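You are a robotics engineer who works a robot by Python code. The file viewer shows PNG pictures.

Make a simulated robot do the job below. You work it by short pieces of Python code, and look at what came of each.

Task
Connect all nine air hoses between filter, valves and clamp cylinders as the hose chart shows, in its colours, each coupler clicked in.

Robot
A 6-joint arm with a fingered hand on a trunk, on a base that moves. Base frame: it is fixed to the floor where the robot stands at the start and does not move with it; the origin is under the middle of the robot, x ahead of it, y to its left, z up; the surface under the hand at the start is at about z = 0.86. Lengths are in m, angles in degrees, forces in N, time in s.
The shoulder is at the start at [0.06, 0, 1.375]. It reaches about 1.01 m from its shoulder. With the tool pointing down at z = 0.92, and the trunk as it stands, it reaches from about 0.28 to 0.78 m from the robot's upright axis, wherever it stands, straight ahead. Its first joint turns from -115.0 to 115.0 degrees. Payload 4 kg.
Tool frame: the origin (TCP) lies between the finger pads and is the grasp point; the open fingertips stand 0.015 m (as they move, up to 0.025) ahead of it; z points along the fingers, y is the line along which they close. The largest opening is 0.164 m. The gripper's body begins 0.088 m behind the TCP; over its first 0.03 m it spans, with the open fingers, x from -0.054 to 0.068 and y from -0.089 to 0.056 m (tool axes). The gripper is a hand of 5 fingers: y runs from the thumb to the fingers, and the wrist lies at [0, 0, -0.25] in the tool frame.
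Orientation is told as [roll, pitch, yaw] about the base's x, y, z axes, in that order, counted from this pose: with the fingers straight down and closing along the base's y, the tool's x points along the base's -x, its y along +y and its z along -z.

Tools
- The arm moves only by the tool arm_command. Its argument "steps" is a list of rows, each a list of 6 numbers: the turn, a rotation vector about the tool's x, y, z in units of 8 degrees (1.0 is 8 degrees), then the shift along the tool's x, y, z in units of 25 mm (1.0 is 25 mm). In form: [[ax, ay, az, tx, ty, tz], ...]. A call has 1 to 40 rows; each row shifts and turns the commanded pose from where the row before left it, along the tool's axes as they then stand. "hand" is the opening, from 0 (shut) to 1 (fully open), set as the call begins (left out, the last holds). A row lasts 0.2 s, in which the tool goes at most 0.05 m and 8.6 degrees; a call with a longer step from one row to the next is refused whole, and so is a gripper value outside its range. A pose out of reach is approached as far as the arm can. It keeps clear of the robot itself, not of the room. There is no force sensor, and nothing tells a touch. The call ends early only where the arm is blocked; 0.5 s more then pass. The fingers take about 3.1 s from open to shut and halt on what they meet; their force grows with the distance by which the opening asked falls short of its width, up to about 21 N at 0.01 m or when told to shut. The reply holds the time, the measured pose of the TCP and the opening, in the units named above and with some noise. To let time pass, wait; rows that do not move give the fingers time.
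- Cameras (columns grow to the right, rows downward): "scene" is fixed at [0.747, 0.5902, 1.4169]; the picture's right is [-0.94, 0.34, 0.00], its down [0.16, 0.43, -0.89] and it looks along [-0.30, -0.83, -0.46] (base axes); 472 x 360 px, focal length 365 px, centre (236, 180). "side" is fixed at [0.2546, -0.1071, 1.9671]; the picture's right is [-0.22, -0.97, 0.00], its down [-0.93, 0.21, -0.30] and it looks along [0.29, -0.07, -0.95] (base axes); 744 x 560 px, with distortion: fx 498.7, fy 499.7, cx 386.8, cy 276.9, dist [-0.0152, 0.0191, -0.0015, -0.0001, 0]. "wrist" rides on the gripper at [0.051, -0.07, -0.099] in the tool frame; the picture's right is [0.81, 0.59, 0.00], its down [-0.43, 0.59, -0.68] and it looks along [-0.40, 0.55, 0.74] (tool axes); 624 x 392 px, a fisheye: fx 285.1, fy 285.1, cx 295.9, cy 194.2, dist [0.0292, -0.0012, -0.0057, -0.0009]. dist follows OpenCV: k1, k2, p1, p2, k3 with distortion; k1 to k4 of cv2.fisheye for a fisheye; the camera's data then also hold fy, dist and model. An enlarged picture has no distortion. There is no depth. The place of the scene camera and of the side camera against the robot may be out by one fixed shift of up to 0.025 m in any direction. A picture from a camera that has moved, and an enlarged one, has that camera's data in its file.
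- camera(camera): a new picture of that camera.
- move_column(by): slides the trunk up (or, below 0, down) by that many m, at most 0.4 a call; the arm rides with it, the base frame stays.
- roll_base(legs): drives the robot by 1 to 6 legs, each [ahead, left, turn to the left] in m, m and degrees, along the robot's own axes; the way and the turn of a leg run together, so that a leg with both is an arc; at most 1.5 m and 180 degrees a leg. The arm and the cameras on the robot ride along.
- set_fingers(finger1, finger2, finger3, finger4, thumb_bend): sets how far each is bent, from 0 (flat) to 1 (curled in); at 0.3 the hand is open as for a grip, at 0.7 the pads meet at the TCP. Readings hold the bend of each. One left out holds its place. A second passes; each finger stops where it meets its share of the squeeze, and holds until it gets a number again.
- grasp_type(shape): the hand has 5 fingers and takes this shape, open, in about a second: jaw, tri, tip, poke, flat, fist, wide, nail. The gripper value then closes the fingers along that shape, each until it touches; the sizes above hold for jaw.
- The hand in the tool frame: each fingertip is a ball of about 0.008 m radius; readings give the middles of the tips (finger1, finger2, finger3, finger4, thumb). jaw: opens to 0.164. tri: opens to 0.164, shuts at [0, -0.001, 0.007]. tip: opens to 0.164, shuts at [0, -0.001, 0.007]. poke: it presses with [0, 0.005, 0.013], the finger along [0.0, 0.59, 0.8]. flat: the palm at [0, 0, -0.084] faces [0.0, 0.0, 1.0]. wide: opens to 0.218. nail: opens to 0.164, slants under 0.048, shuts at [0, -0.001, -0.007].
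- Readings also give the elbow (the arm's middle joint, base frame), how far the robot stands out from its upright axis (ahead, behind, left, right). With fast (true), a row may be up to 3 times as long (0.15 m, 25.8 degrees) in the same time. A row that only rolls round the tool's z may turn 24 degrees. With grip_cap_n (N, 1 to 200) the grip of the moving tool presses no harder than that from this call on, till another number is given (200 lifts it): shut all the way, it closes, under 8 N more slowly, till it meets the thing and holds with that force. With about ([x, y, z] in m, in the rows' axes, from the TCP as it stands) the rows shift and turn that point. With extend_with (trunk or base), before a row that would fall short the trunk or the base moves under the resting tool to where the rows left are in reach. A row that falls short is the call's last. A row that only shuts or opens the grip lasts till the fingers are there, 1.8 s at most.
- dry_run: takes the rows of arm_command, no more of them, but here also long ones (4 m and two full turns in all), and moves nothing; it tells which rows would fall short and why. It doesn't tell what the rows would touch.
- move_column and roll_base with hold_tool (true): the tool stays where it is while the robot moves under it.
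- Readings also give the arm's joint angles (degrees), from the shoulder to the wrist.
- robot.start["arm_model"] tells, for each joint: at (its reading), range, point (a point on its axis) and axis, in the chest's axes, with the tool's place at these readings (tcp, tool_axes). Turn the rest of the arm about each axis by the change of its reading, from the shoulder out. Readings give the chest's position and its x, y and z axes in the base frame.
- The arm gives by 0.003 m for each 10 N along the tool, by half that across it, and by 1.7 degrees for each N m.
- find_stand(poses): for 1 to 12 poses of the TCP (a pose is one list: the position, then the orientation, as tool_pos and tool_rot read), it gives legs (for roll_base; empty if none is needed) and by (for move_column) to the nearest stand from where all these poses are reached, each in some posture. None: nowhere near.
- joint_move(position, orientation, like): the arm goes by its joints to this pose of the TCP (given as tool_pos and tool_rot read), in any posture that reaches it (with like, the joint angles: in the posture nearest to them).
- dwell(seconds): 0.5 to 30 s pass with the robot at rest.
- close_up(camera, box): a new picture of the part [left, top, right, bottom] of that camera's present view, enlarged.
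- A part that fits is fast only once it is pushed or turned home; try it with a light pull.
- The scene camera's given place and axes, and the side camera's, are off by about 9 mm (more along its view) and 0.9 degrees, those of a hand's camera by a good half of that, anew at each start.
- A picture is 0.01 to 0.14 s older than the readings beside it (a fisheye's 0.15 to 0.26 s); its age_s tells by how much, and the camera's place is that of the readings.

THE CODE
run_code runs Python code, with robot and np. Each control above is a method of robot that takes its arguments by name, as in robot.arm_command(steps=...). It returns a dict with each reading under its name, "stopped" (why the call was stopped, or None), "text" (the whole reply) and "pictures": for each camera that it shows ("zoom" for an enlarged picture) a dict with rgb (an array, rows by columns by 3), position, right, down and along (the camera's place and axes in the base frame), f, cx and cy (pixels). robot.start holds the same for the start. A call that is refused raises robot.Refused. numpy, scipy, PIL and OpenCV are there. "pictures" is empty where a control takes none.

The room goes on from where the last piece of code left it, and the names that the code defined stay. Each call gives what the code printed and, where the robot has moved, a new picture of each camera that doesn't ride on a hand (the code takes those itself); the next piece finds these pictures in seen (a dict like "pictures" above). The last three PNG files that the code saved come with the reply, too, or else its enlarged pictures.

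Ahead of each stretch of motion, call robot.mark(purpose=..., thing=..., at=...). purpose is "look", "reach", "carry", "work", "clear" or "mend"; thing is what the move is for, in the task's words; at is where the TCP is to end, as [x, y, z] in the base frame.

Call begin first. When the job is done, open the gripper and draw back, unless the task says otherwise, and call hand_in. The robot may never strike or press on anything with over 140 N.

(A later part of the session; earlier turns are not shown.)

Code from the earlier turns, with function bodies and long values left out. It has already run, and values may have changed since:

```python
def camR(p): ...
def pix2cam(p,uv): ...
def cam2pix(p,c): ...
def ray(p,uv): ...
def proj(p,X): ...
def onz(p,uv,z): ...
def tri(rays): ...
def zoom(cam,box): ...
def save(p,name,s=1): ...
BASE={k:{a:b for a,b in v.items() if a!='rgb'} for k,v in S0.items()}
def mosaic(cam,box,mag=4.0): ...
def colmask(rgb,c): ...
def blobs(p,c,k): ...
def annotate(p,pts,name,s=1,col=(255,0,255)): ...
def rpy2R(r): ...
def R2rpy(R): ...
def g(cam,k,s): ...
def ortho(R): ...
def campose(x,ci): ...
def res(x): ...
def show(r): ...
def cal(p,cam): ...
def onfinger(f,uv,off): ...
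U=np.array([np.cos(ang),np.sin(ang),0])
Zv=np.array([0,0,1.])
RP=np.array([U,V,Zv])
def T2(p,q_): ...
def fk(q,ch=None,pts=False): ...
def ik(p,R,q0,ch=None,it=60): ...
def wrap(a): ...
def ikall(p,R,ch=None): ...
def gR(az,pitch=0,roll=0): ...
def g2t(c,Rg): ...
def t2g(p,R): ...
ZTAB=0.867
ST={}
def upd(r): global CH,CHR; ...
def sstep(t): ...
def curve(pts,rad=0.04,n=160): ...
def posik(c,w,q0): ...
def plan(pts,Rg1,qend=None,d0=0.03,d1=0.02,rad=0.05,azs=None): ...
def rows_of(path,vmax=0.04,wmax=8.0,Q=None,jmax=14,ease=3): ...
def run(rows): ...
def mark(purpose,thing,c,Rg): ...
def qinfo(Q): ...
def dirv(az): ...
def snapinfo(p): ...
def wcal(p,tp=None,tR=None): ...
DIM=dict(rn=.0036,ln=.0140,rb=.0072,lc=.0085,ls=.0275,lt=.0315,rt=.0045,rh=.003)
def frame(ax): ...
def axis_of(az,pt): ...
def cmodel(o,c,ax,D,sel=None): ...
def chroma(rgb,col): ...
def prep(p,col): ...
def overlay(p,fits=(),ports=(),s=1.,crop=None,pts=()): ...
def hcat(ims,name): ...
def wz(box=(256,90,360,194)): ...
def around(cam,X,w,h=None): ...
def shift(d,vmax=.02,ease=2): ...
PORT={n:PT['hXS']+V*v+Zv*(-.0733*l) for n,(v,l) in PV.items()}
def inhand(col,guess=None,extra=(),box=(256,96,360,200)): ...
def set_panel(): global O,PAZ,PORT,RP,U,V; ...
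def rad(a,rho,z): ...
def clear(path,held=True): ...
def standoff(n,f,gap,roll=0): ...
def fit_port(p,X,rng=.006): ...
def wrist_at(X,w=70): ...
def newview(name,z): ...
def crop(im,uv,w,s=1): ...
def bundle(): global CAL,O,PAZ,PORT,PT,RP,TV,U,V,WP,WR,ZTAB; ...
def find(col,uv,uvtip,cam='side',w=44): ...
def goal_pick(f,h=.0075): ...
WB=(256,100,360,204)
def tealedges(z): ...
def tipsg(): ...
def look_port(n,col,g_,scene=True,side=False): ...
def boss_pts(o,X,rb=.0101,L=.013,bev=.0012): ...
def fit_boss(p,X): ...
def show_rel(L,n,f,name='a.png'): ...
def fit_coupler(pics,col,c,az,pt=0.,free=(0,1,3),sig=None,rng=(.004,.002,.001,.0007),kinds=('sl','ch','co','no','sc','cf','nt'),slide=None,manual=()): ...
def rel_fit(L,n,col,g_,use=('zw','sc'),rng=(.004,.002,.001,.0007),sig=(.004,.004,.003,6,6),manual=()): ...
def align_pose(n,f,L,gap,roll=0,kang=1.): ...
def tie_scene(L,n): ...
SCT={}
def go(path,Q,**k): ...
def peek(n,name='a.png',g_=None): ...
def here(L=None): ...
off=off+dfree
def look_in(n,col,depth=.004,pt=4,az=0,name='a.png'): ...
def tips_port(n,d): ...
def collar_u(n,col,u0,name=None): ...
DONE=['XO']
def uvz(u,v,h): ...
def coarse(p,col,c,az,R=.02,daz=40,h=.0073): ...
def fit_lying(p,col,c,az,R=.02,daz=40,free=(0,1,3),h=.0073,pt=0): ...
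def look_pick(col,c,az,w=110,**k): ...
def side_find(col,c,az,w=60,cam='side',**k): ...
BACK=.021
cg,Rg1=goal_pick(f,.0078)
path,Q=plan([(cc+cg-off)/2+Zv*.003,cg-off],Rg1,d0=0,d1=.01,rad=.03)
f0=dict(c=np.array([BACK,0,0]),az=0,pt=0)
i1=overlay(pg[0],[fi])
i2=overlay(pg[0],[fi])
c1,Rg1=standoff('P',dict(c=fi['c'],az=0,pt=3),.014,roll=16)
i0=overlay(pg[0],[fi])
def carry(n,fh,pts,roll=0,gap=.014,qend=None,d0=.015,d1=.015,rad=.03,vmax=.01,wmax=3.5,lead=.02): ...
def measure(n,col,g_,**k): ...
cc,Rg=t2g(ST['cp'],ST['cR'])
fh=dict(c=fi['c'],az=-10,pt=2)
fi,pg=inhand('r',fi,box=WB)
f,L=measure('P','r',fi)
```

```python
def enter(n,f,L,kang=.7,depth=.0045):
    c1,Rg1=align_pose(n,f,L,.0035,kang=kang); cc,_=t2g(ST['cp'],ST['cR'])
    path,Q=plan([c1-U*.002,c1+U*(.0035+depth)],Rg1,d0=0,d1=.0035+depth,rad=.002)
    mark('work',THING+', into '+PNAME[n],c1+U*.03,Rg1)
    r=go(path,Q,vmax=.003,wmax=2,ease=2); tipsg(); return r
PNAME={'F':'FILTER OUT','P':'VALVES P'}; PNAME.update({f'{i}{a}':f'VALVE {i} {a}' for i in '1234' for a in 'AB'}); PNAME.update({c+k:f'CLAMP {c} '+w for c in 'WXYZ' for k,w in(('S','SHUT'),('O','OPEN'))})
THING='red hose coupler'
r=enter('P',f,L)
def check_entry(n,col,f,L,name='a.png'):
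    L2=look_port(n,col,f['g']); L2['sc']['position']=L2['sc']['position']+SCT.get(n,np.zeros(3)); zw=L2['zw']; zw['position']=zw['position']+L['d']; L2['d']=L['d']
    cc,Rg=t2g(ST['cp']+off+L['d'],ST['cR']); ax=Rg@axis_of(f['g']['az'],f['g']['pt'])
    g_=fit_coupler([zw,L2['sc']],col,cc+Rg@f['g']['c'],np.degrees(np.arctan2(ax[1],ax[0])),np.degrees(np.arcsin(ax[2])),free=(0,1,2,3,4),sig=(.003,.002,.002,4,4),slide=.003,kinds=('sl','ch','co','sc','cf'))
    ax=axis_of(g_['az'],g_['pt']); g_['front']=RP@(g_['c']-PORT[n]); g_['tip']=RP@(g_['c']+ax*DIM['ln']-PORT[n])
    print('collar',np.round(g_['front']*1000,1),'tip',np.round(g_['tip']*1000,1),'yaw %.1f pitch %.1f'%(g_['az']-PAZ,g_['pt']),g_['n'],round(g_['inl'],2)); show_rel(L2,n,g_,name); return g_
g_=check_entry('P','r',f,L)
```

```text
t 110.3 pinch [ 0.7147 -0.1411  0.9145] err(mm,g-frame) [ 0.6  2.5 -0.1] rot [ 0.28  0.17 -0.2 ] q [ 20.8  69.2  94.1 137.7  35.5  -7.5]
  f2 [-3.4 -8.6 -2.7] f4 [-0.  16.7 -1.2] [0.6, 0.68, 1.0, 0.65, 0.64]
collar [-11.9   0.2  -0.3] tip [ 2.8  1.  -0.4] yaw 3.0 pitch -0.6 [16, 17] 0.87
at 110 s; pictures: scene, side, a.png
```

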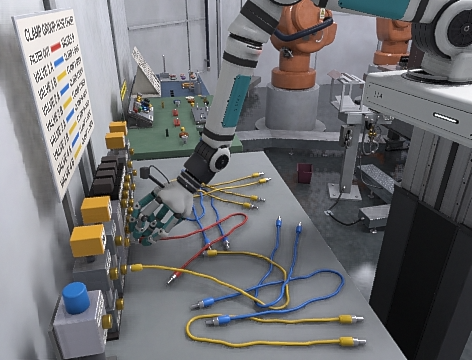

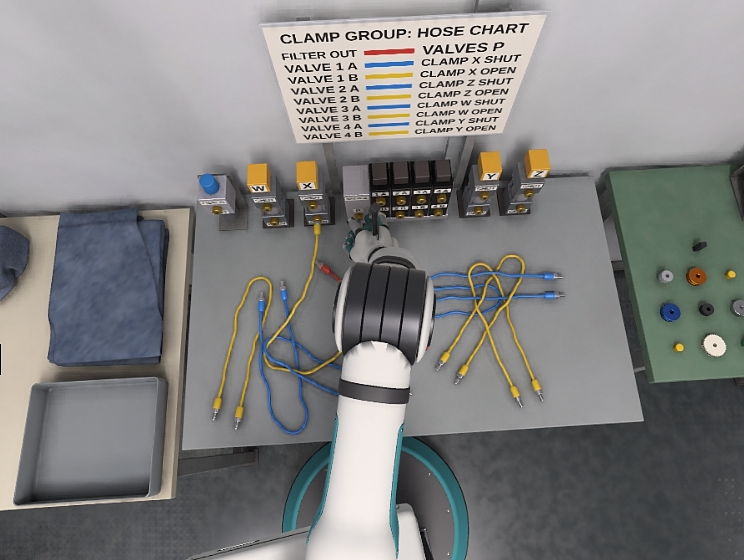

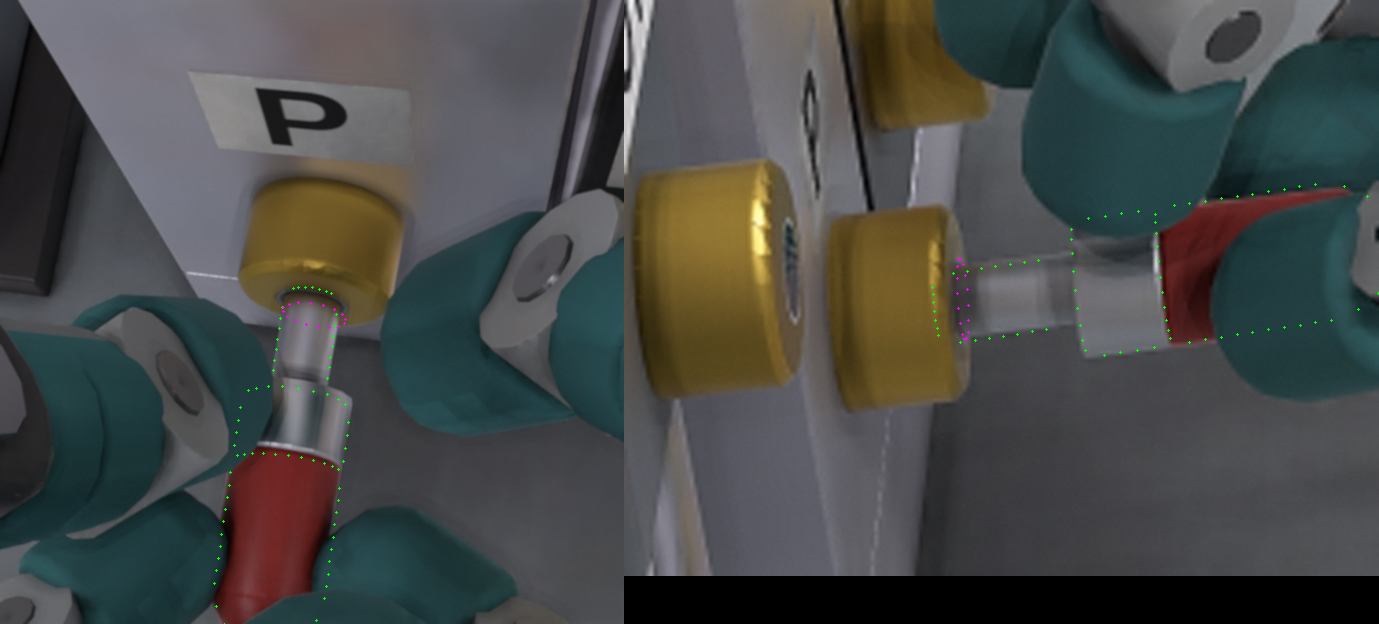

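```python
for k in DIM: DIM[k]*=1.012
r=shift(U*.0025,vmax=.002,ease=1); tipsg()
u,im=collar_u('P','r',-.0115)
def regrip(n,L,roll=0,yaw=0,pitch=24):
    global off
    off=off+L['d']; L['d']=np.zeros(3)
    r=upd(robot.set_fingers(finger2=0.64,finger4=0.64)); tipsg()
    Rg1=gR(PAZ,0,roll)@gR(yaw,pitch); cg=PORT[n]-U*.053-Zv*.0072
    cc,Rg=t2g(ST['cp'],ST['cR']); path,Q=plan([cc*.5+(cg-off)*.5+Zv*.002,cg-off],Rg1,d0=.003,d1=.002,rad=.015); qinfo(Q); clear(path,False)
    r=go(path,Q,vmax=.008,wmax=5); tipsg()
print(ikall(*g2t(PORT['P']-U*.03,gR(PAZ,0,14)@gR(4,24))))
regrip('P',L,roll=14,yaw=4)
f,L=look_in('P','r',depth=.005,pt=4)
```

```text
t 111.3 pinch [ 0.7167 -0.1414  0.9134] err(mm,g-frame) [ 0.1  2.4 -1.2] rot [ 0.28  0.19 -0.1 ] q [ 20.8  69.3  93.6 137.3  35.2  -7. ]
  f2 [-3.9 -9.7 -3.8] f4 [-0.  16.7 -1.2] [0.6, 0.68, 1.0, 0.65, 0.64]
   collar u -11.7 pitch 1.4 [16] give [-0.3  2.5 -0.8]
[(array([ 18.,  82.,  93., 163.,  68., -20.]), True), (array([ 18.,  82.,  93., -17., -68., 160.]), True)]
  f2 [ -1.8 -19.1  -1.6] f4 [-0.5 19.6 -1.2] [0.6, 0.64, 1.0, 0.64, 0.64]
q min [ 19.  70.  93. 137.  35. -21.] max [ 21.  83.  97. 162.  72.  -7.] end [ 19.  83.  95. 162.  72. -21.] ok True
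max u (mm) [  6.   4.   1.  -3.  -8. -12. -17. -22. -26. -30. -32.] worst 6
min h (mm) [39. 39. 38. 36. 35. 33. 32. 30. 26. 21. 18.] worst 18
nose pitch [0, 0, 2, 5, 8, 12, 15, 19, 22, 24, 24]
Traceback (most recent call last):
  File "code63", line 13, in <module>
    regrip('P',L,roll=14,yaw=4)
    ~~~~~~^^^^^^^^^^^^^^^^^^^^^
  File "code63", line 11, in regrip
    r=go(path,Q,vmax=.008,wmax=5); tipsg()
  File "code42", line 4, in go
    assert np.all(Q>lo) and np.all(Q<hi),(Q.min(0),Q.max(0))
           ^^^^^^^^^^^^^^^^^^^^^^^^^^^^^
AssertionError: (array([ 18.7614,  69.5145,  93.4202, 137.3041,  35.3193, -20.7478]), array([ 20.9621,  82.5137,  97.0173, 162.2254,  71.5572,  -7.273 ]))
at 112 s; pictures: scene, side, 319_zoom.png
```

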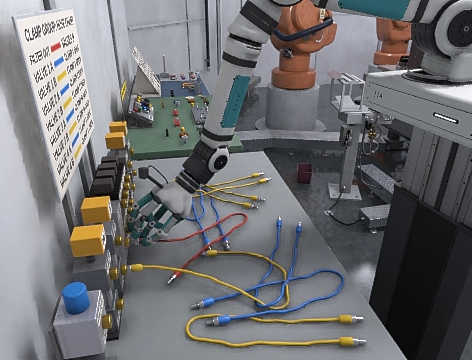

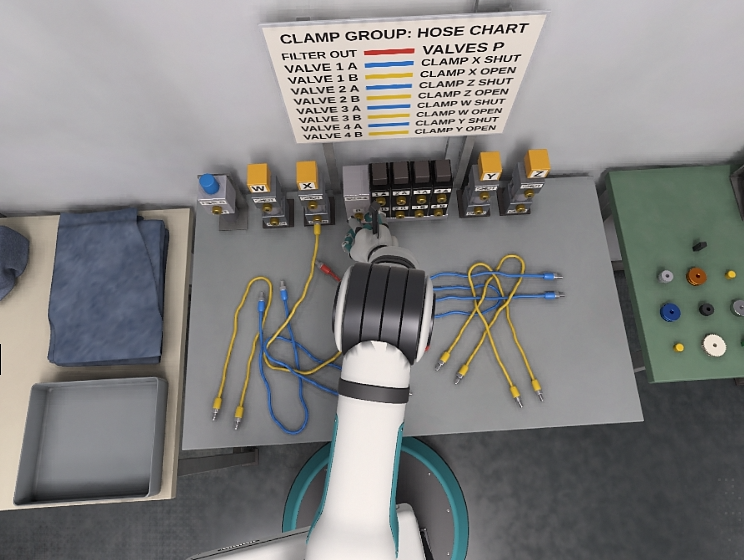

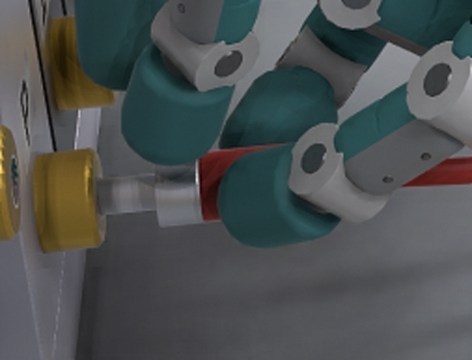

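```python
def behind(n,roll=0,yaw=0,pitch=24):
    Rg1=gR(PAZ,0,roll)@gR(yaw,pitch); cg=PORT[n]-U*.054-Zv*.0066
    cc,Rg=t2g(ST['cp'],ST['cR']); path,Q=plan([cc*.5+(cg-off)*.5+Zv*.002,cg-off],Rg1,d0=.003,d1=.002,rad=.015); qinfo(Q); clear(path,False)
    r=go(path,Q,vmax=.008,wmax=5); tipsg()
behind('P',roll=20,yaw=5,pitch=22)
f,L=look_in('P','r',depth=.005,pt=4)
```

```text
q min [ 21.  69.  93. 137.  35. -14.] max [ 21.  82.  96. 157.  70.  -7.] end [ 21.  82.  95. 157.  70. -14.] ok True
max u (mm) [  6.   4.   0.  -4.  -8. -12. -17. -21. -25. -29. -32.] worst 6
min h (mm) [39. 39. 37. 36. 34. 33. 31. 27. 22. 18. 16.] worst 16
nose pitch [0, 0, 2, 4, 8, 11, 14, 17, 20, 22, 22]
t 114.5 pinch [ 0.6932 -0.1326  0.9021] err(mm,g-frame) [-0.5  2.7 -1.2] rot [ 0.16 -0.11 -0.49] q [ 20.3  82.1  95.2 157.3  70.6 -13.6]
  f2 [ -1.6 -19.3   0.1] f4 [-0.5 19.6 -1.2] [0.6, 0.64, 1.0, 0.64, 0.64]
cam shift [ 1.  -1.7  0.6] collar [-11.6  -0.9  -1.8] rear [-43.3  -4.5  -7. ] yaw 6.4 pitch 9.3 [21, 33] 0.92
at 115 s; pictures: scene, side, a.png
```

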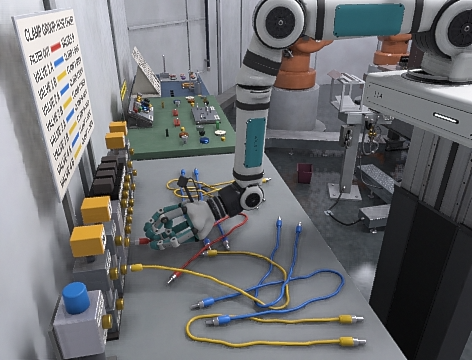

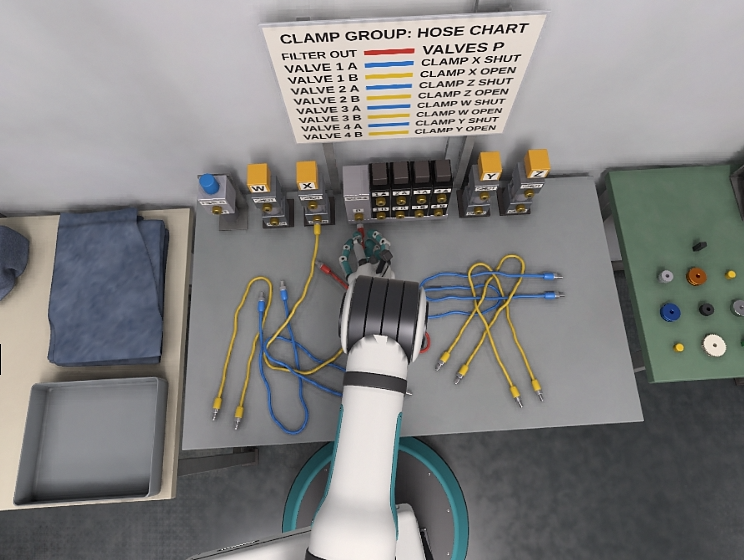

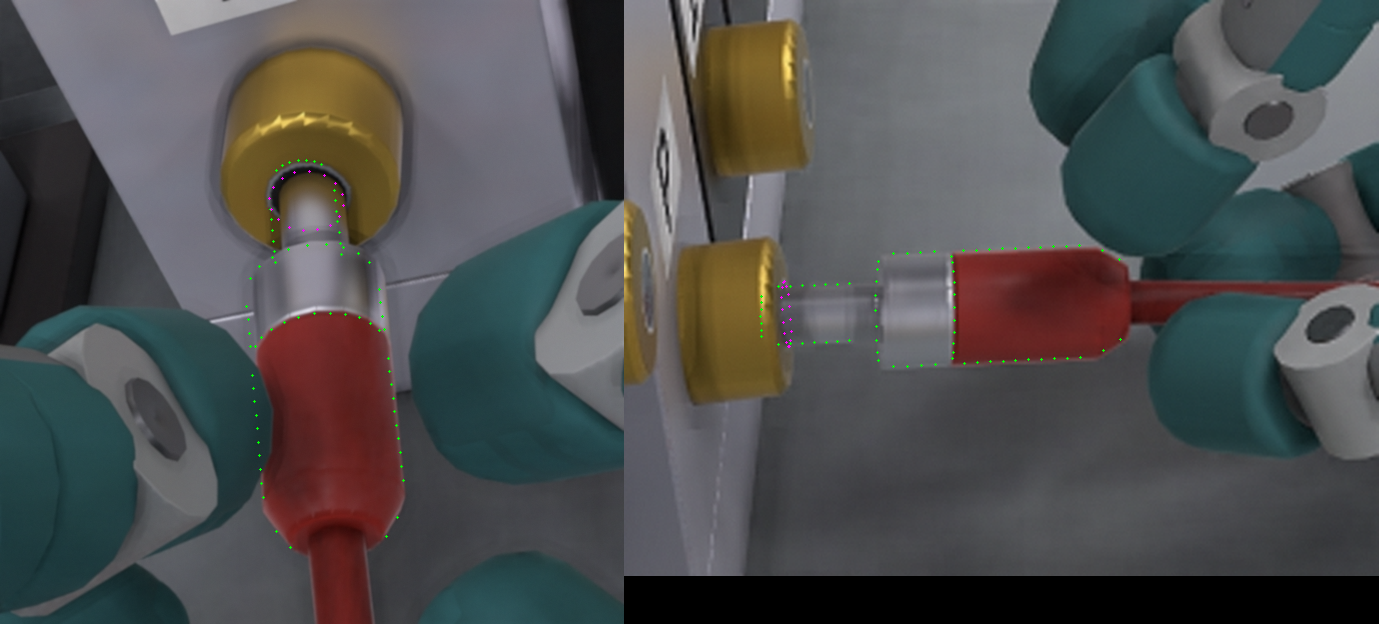

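```python
TIPC=np.array([.0013,0,.0007])
def grip_hose(n,f,L):
    global off
    off=off+L['d']; L['d']=np.zeros(3)
    ax=axis_of(f['az'],f['pt']); T=f['c']-ax*(DIM['lt']+.0085)-Zv*.0003; cc,Rg=t2g(ST['cp']+off,ST['cR']); d=T-(cc+Rg@TIPC); print('correction',np.round(RP@d*1000,1))
    if np.linalg.norm((RP@d)[1:])>.0008 or (RP@d)[0]<-.001: shift(d,vmax=.004,ease=1)
    upd(robot.set_fingers(finger2=0.70,finger4=0.70)); tipsg()
def tips_to(n,pts,vmax=.003,ease=1):
    cc,Rg=t2g(ST['cp'],ST['cR']); path,Q=plan([PORT[n]+RP.T@np.array(p)-Rg@TIPC-off for p in pts],Rg,rad=.003); r=go(path,Q,vmax=vmax,ease=ease); tipsg(); return r
grip_hose('P',f,L)
r=tips_to('P',[(-.047,-.0005,-.0012),(-.031,0,-.0003)],vmax=.002)
u,im=collar_u('P','r',-.005); hcat([im,overlay(wrist_at(PORT['P']-U*.018,120))],'a.png')
```

```text
correction [ 0.4 -3.4 -3.7]
t 115.2 pinch [ 0.6937 -0.1361  0.8971] err(mm,g-frame) [-0.3  2.2 -2.6] rot [ 0.15  0.01 -0.45] q [ 20.8  82.7  94.3 156.7  70.3 -13.5]
  f2 [ 1.9 -8.9  1.2] f4 [ 2.3 10.2  0.9] [0.6, 0.68, 1.0, 0.68, 0.64]
t 119.6 pinch [ 0.706  -0.1325  0.906 ] err(mm,g-frame) [-8.5  3.3  1.1] rot [ 0.29  0.47 -0.46] q [ 19.8  81.7  93.4 157.4  68.  -12.6]
  f2 [  3.3 -10.2   1.4] f4 [1.  9.  1.4] [0.6, 0.68, 1.0, 0.69, 0.64]
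   collar u -3.7 pitch 1.0 [28] give [-8.6  3.2 -1. ]
at 120 s; pictures: scene, side, a.png
```

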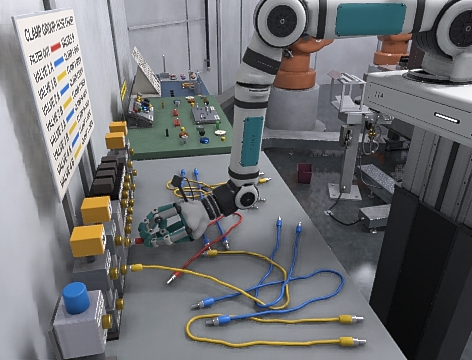

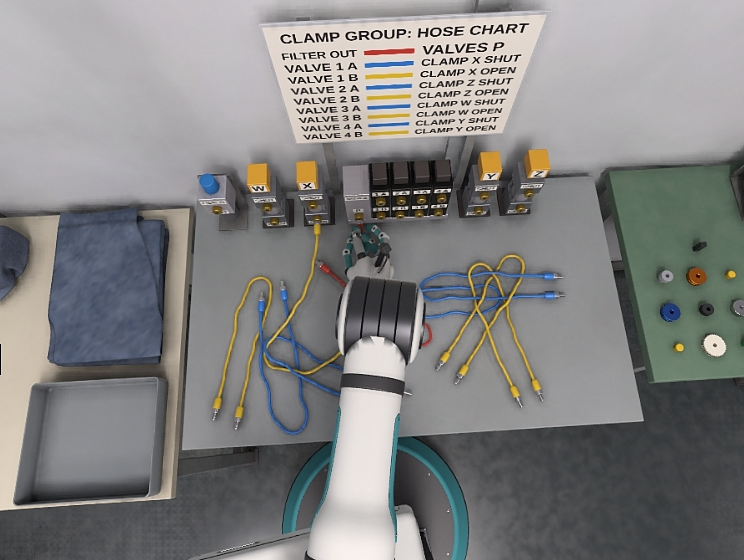

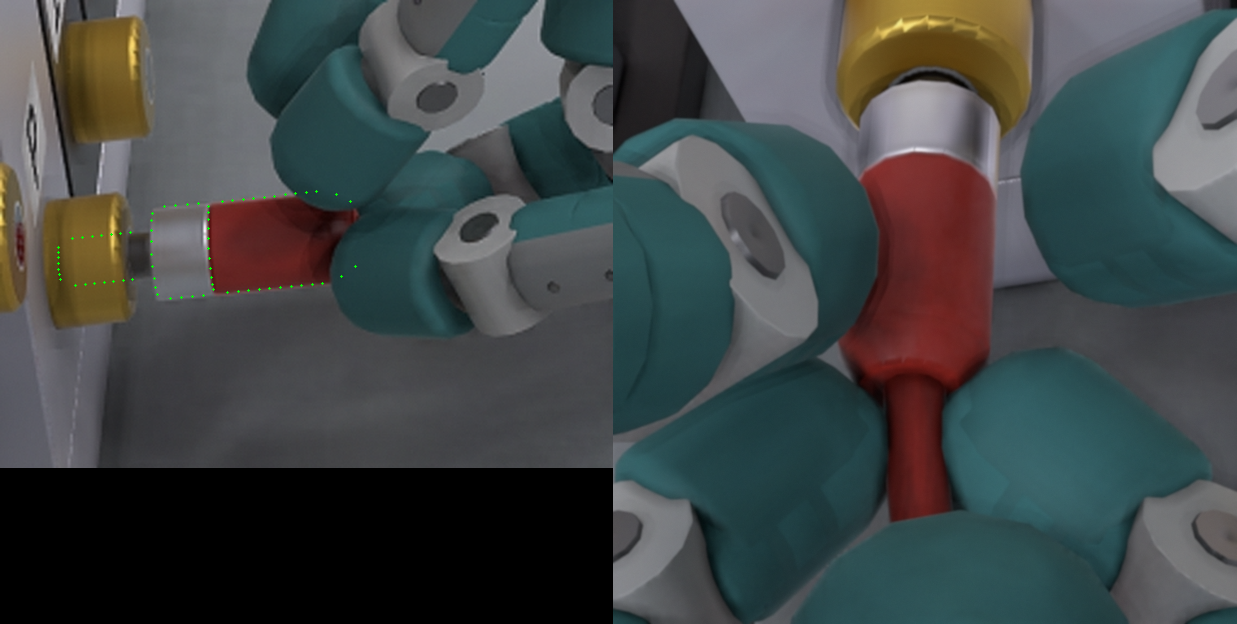

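```python
def home_and_pull(n,col,pts,name='a.png'):
    tips_to(n,pts,vmax=.0025); u,i0=collar_u(n,col,-.0005); ims=[i0,overlay(wrist_at(PORT[n]-U*.012,120),s=.75)]
    if u>-.0008:
        shift(-U*.021,vmax=.005,ease=2); u,i1=collar_u(n,col,0); ims.append(i1)
    hcat(ims,name); return u
u=home_and_pull('P','r',[(-.0205,0,-.0003)])
```

```text
t 121.1 pinch [ 0.7116 -0.1333  0.9061] err(mm,g-frame) [-13.    3.9   3. ] rot [ 0.33  0.57 -0.54] q [ 19.6  81.9  92.3 157.4  67.  -12.1]
  f2 [  3.3 -10.2   1.4] f4 [1.7 8.2 0.4] [0.6, 0.68, 1.0, 0.69, 0.64]
   collar u 0.4 pitch -0.7 [24] give [-13.4   3.3  -0.8]
t 122.9 pinch [ 0.7062 -0.1327  0.9079] err(mm,g-frame) [ 2.   2.9 -1.1] rot [ 0.32 -0.02 -0.37] q [ 19.8  81.5  94.2 157.6  69.1 -13. ]
   collar u 0.5 pitch -0.5 [29] give [2.  3.  0.9]
at 123 s; pictures: scene, side, a.png
```

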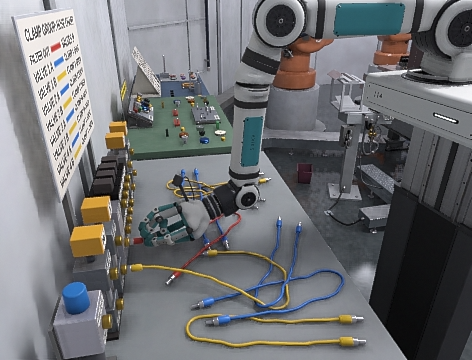

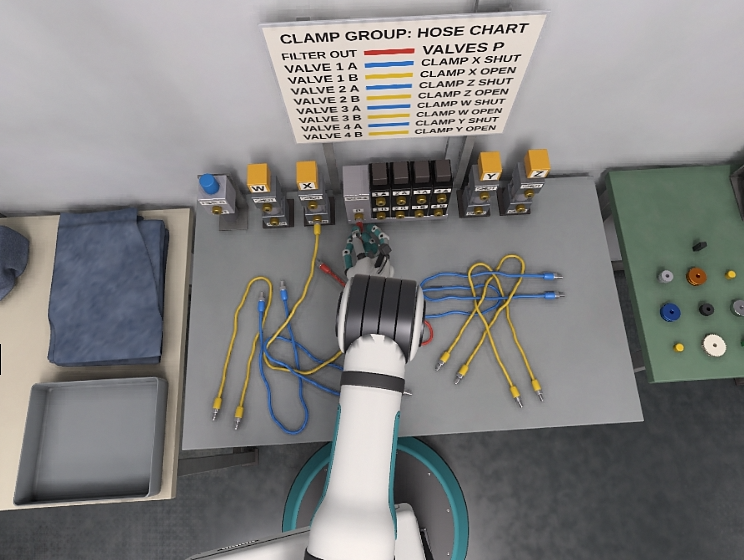

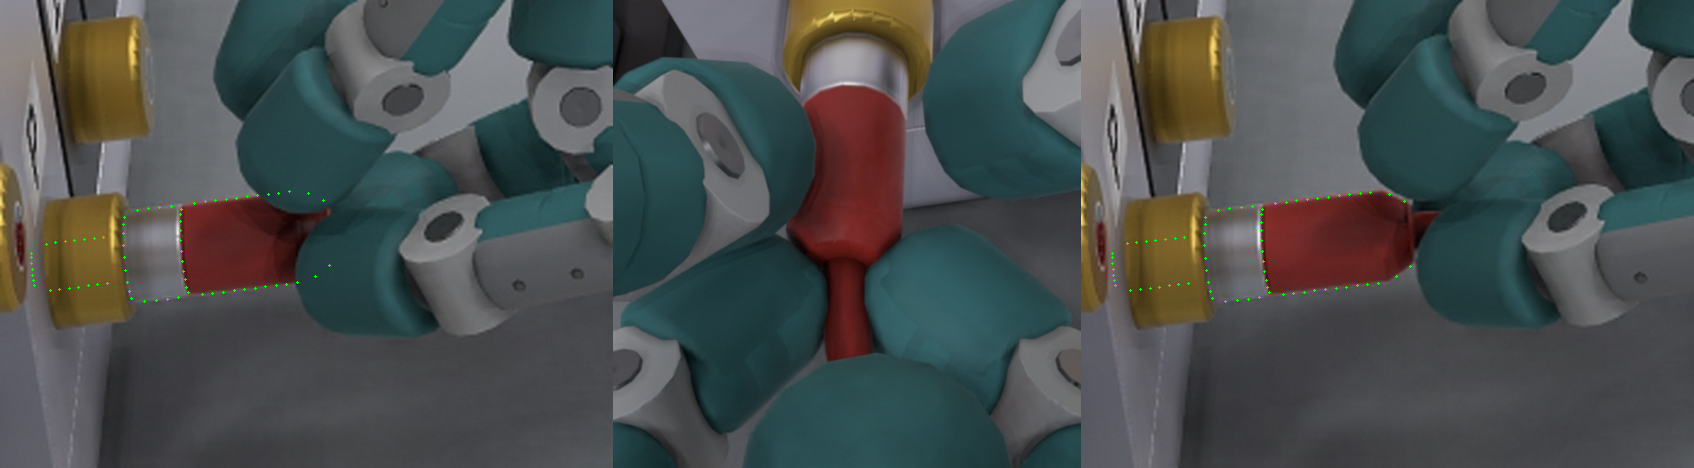

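```python
DONE.append('P')
b=cal(dict(BASE['scene']),'scene'); c=onz(b,[208,252],ZTAB+.0073)[0]
fy,i1=side_find('y',c,-20,cam='scene',daz=60); 
save(mosaic('scene',[150,195,310,320],4),'b.png',1.5); hcat([i1],'a.png'); print(ikall(*g2t(*goal_pick(fy))))
```

```text
y collar front uv [-0.1715 -0.07  ] h 7.3 az -11.8 pt 0.0 [42] 0.96 score 10.2
[(array([   8.,   72.,  118., -177.,   58.,  -35.]), False), (array([  8.,  72., 118.,   3., -58., 145.]), True)]
at 123 s; pictures: b.png, a.png
```

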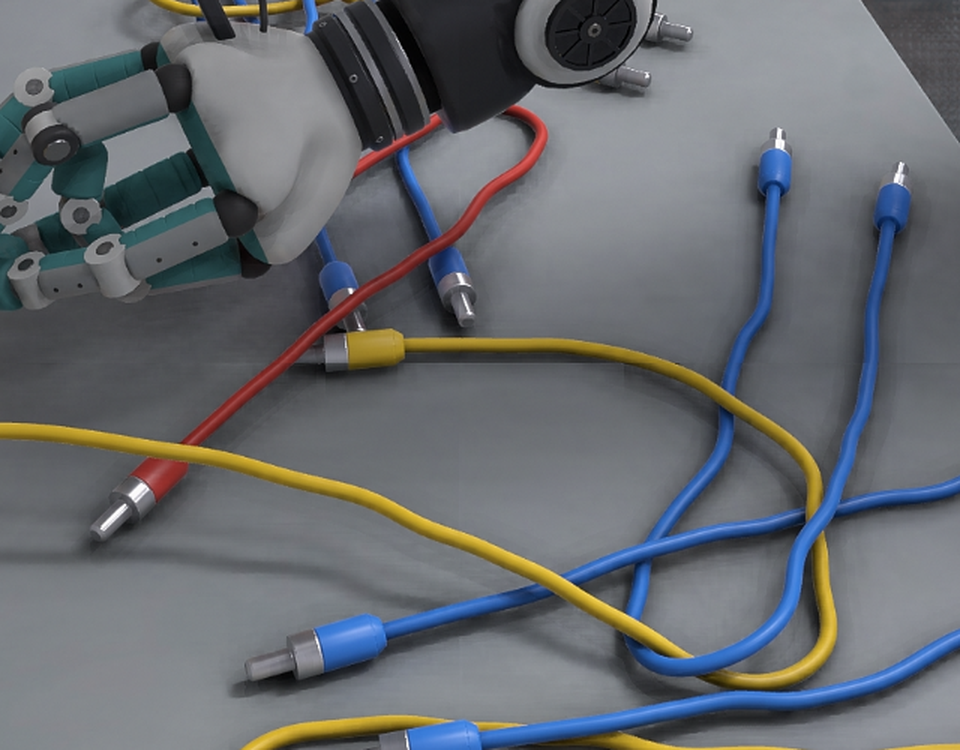

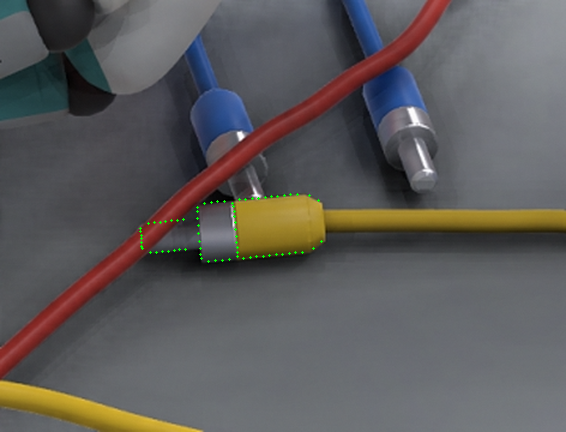

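```python
BH=.0385
def goal_hose(f,h=.0058,daz=0): return np.r_[f['c'][:2],ZTAB+h]-dirv(f['az'])*BH,gR(f['az']+daz)
def release(n,opening=.645):
    cc,Rg=t2g(ST['cp'],ST['cR']); mark('clear',THING+' at '+PNAME[n],cc-U*.02+Zv*.04,Rg); upd(robot.set_fingers(finger2=opening,finger4=opening)); return cc
def hover(cg,Rg1,qend,pts,h=.03,d0=.035,d1=.02,rad=.04,vmax=.035):
    path,Q=plan(list(pts)+[cg-off+Zv*(h+.04),cg-off+Zv*h],Rg1,qend=None if qend is None else np.array(qend,float),d0=d0,d1=d1,rad=rad); qinfo(Q); clear(path,False)
    mark('reach',THING,cg,Rg1); r=go(path,Q,vmax=vmax,wmax=8); return r
cc=release('P'); THING='yellow hose coupler for VALVE 1 B'
cg,Rg1=goal_hose(fy)
hover(cg,Rg1,[8,72,118,3,-58,145],[cc-U*.035+Zv*.06,uvz(-.16,-.085,.13)])
fy,i1=look_pick('y',fy['c'],fy['az'],w=170,R=.008,daz=15); hcat([i1,overlay(robot.camera(camera='wrist')['pictures']['wrist'],s=1.5)],'a.png')
```

```text
q min [  1.  46.  94.   3. -59. -14.] max [ 26.  82. 127. 157.  71. 145.] end [  8.  67. 124.   3. -59. 145.] ok True
max u (mm) [ -21.  -33.  -45.  -58.  -74.  -71.  -95. -139. -165. -177. -179.] worst -21
min h (mm) [ 21.  42.  63.  83.  96. 108. 107.  90.  71.  51.  26.] worst 21
nose pitch [22, 22, 16, 2, -14, -26, -26, -17, -7, -1, 0]
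t 128.4 pinch [ 0.5458 -0.0762  0.8964] err(mm,g-frame) [ 2.   3.2 -0.1] rot [ 0.06 -0.13 -0.38] q [  7.2  66.8 124.    4.1 -59.  145.2]
y collar front uv [-0.1721 -0.0743] h 7.3 az -12.6 pt 0.0 [43] 0.96 score 13.2
at 128 s; pictures: scene, side, a.png
```

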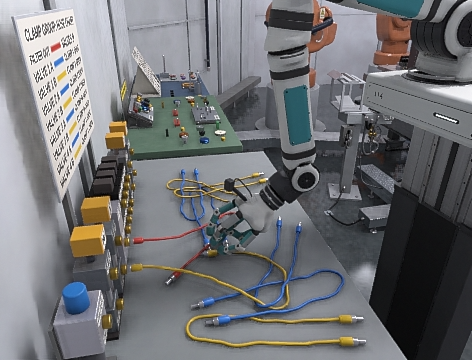

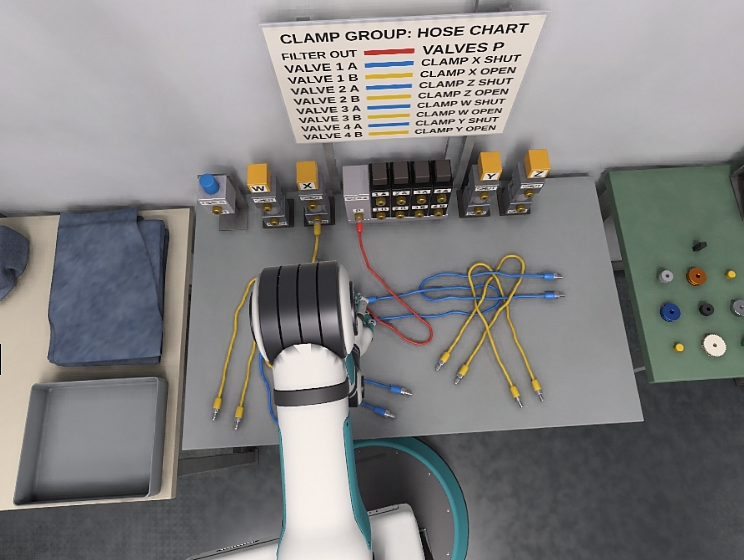

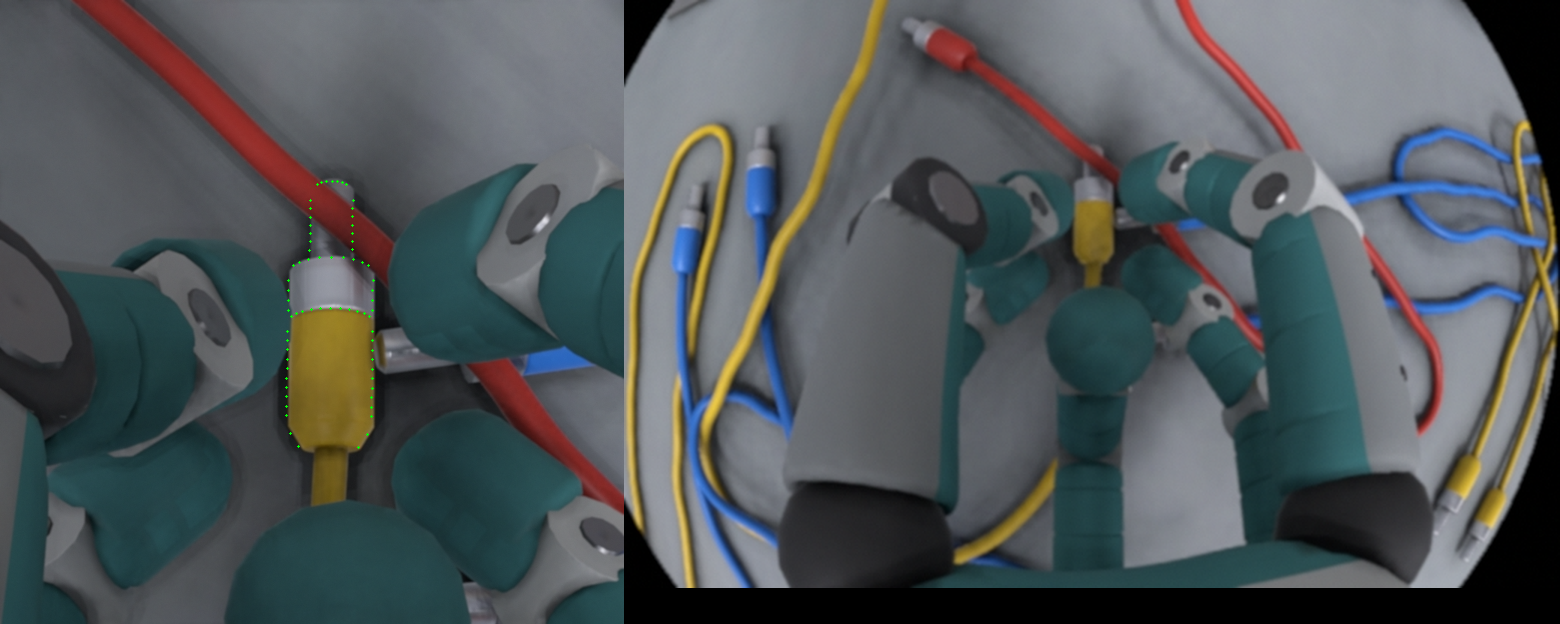

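```python
print(off, ST['p']-ST['cp'])
cg,Rg1=goal_hose(fy); fw_,lf_=Rg1[:,0],Rg1[:,1]; c_=cg-off+fw_*.008
path,Q=plan([c_+Zv*.016,c_+Zv*.006,c_+lf_*.032+Zv*.005],gR(fy['az']-4),d0=.02,d1=0,rad=.005)
r=go(path,Q,vmax=.01); tipsg()
fy2,i1=look_pick('y',fy['c']+lf_*.028,fy['az'],w=150,R=.012,daz=20); hcat([i1,overlay(robot.camera(camera='wrist')['pictures']['wrist'],s=1.5)],'a.png')
```

```text
[0.001  0.0007 0.0003] [ 0.0026  0.0027 -0.0001]
t 131.0 pinch [ 0.558  -0.0505  0.8708] err(mm,g-frame) [ 0.4  2.7 -0.7] rot [0.33 0.   0.17] q [ -0.2  70.9 118.8  14.4 -57.4 147.7]
  f2 [  0.7 -19.9  -0. ] f4 [-1.7 20.2 -1.7] [0.6, 0.64, 1.0, 0.64, 0.64]
y collar front uv [-0.1664 -0.0534] h 7.3 az -15.4 pt 0.0 [44] 0.96 score 12.1
at 132 s; pictures: scene, side, a.png
```

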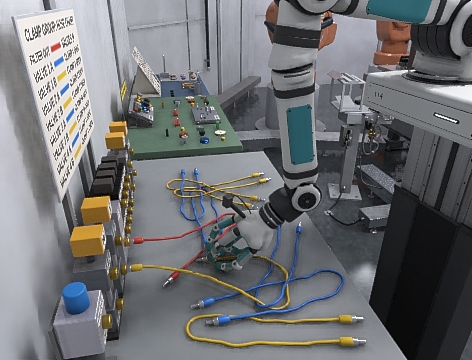

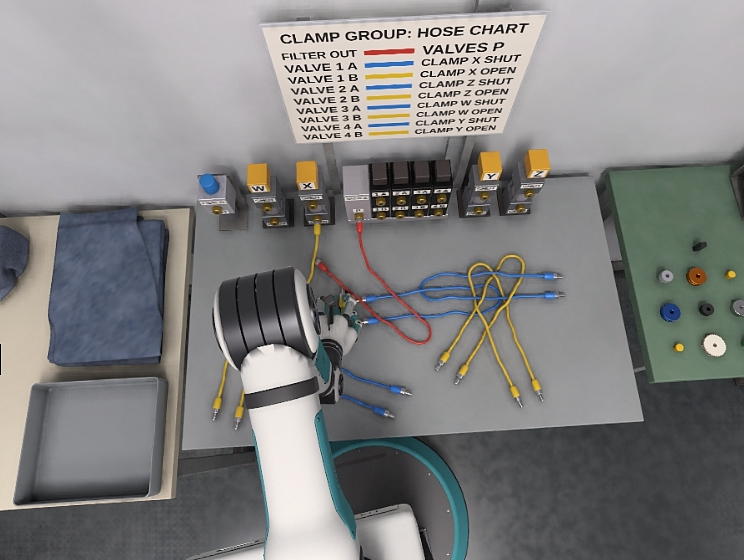

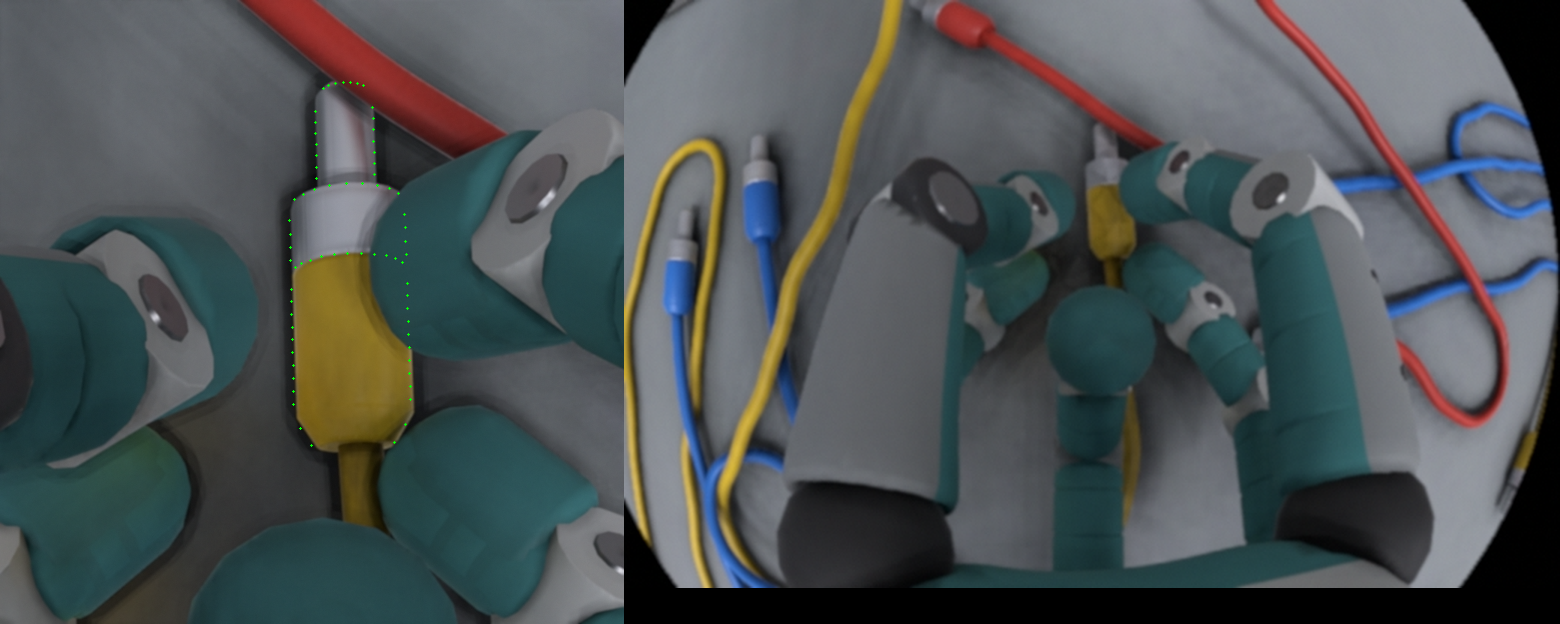

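```python
cg,Rg1=goal_hose(fy2); cc,Rg=t2g(ST['cp']+off,ST['cR']); d=Rg.T@(cg-cc); print(d*1000)
r=shift(Rg@np.array([d[0],0,d[2]]),vmax=.004,ease=1); tipsg()
r=upd(robot.set_fingers(finger2=0.692,finger4=0.692)); tipsg()
r=upd(robot.dwell(seconds=.6)); tipsg()
WH=(246,62,376,200)
fH=dict(c=np.array([BH+.002,0,.001]),az=0,pt=0)
fi,pg=inhand('y',fH,box=WH); cc,Rg=t2g(ST['cp']+off,ST['cR'])
hcat([overlay(pg[0],[fi]),overlay(around('scene',cc+Rg[:,0]*.015,50),s=1.5)],'a.png')
```

```text
[-2.7673 -9.1482 -5.    ]
t 133.1 pinch [ 0.5563 -0.0494  0.8664] err(mm,g-frame) [ 1.2  3.2 -0.1] rot [ 0.41 -0.16  0.16] q [ -0.3  71.7 118.6  14.4 -58.2 148. ]
  f2 [  0.6 -19.2   1.7] f4 [ 0.6 19.6  1.2] [0.6, 0.64, 1.0, 0.65, 0.64]
  f2 [ -1.2 -14.5   0.5] f4 [-1.5 13.  -0.6] [0.6, 0.67, 1.0, 0.67, 0.64]
  f2 [ -1.2 -14.5   0.5] f4 [-1.5 13.  -0.6] [0.6, 0.67, 1.0, 0.67, 0.64]
in hand: collar front [27.4  6.2 11.6] yaw 17.7 pitch 22.1 sd [0.84 0.07 1.84 0.91 6.35] [25] 0.97
at 135 s; pictures: scene, side, a.png
```

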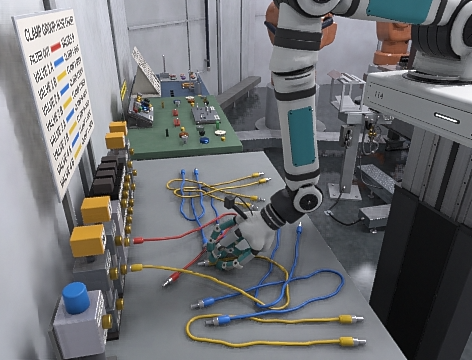

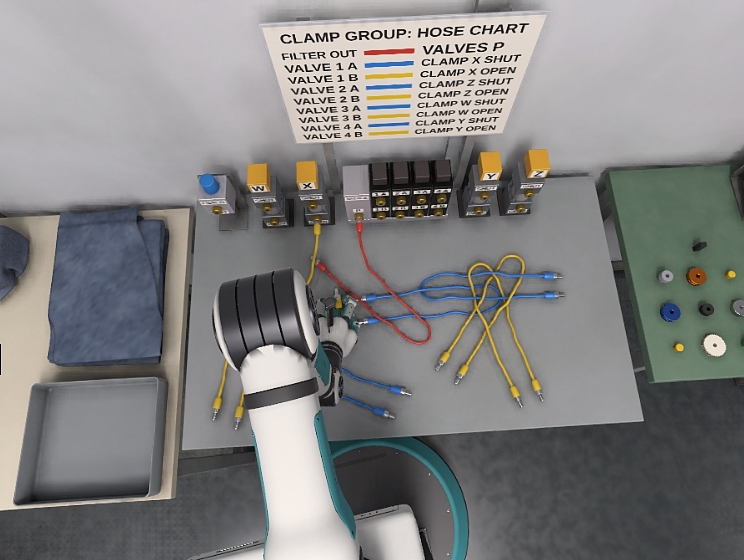

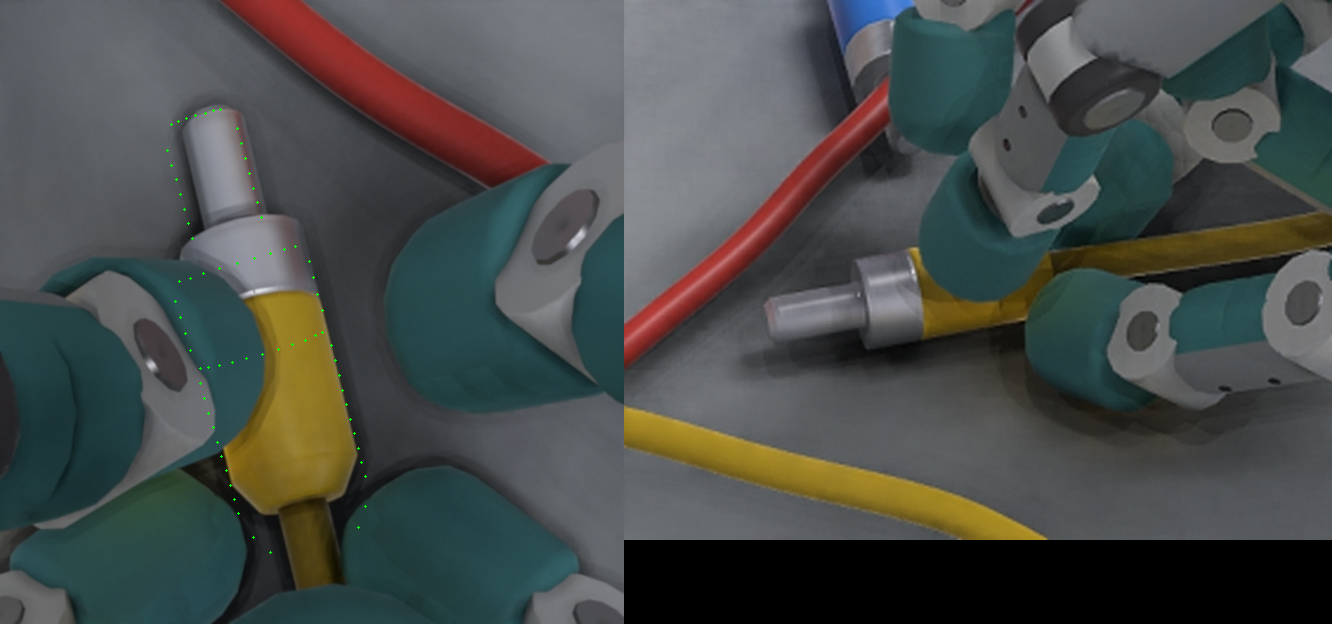

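```python
r=shift(Zv*.0022,vmax=.004,ease=1); tipsg()
r=upd(robot.set_fingers(finger2=0.692,finger4=0.692)); tipsg()
def inhand2(col,g_,box=WH,search=True):
    z_=wz(box); zw=wcal(z_,ST['cp']+off,ST['cR']); cc,Rg=t2g(ST['cp']+off,ST['cR']); q=dict(zw); q['position']=Rg.T@(zw['position']-cc)+Zv*(ZTAB+.0073); q['right'],q['down'],q['along']=camR(zw)@Rg
    c,az,s=coarse(q,col,g_['c'],g_['az'],R=.014,daz=25,h=.0073+g_['c'][2]); f=fit_coupler([q],col,c,az,g_['pt'],free=(0,1,2,3,4),sig=[.005,.005,.005,8,10]); im=overlay(q,[f])
    f['c']=f['c']-Zv*(ZTAB+.0073); f['score']=s
    print('in hand: collar front',np.round(f['c']*1000,1),'yaw %.1f pitch %.1f'%(f['az'],f['pt']),f['n'],round(f['inl'],2),'score %.1f'%s); return f,im
fi,i0=inhand2('y',fH); cc,Rg=t2g(ST['cp']+off,ST['cR'])
hcat([i0,overlay(around('scene',cc+Rg[:,0]*.015,50),s=1.5)],'a.png')
```

```text
t 135.4 pinch [ 0.5546 -0.0501  0.8705] err(mm,g-frame) [-0.2  2.1  1.8] rot [ 0.41 -0.16  0.06] q [ -0.2  71.3 119.   14.3 -58.2 147.9]
  f2 [ -1.2 -14.7  -0.9] f4 [-0.3 14.8 -1.3] [0.6, 0.66, 1.0, 0.66, 0.64]
  f2 [ 1.2 -9.9  2.2] f4 [2.3 9.6 1.2] [0.6, 0.68, 1.0, 0.69, 0.64]
in hand: collar front [37.9  7.1 -1.1] yaw 10.3 pitch -9.9 [35] 1.0 score 9.2
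at 137 s; pictures: scene, side, a.png
```

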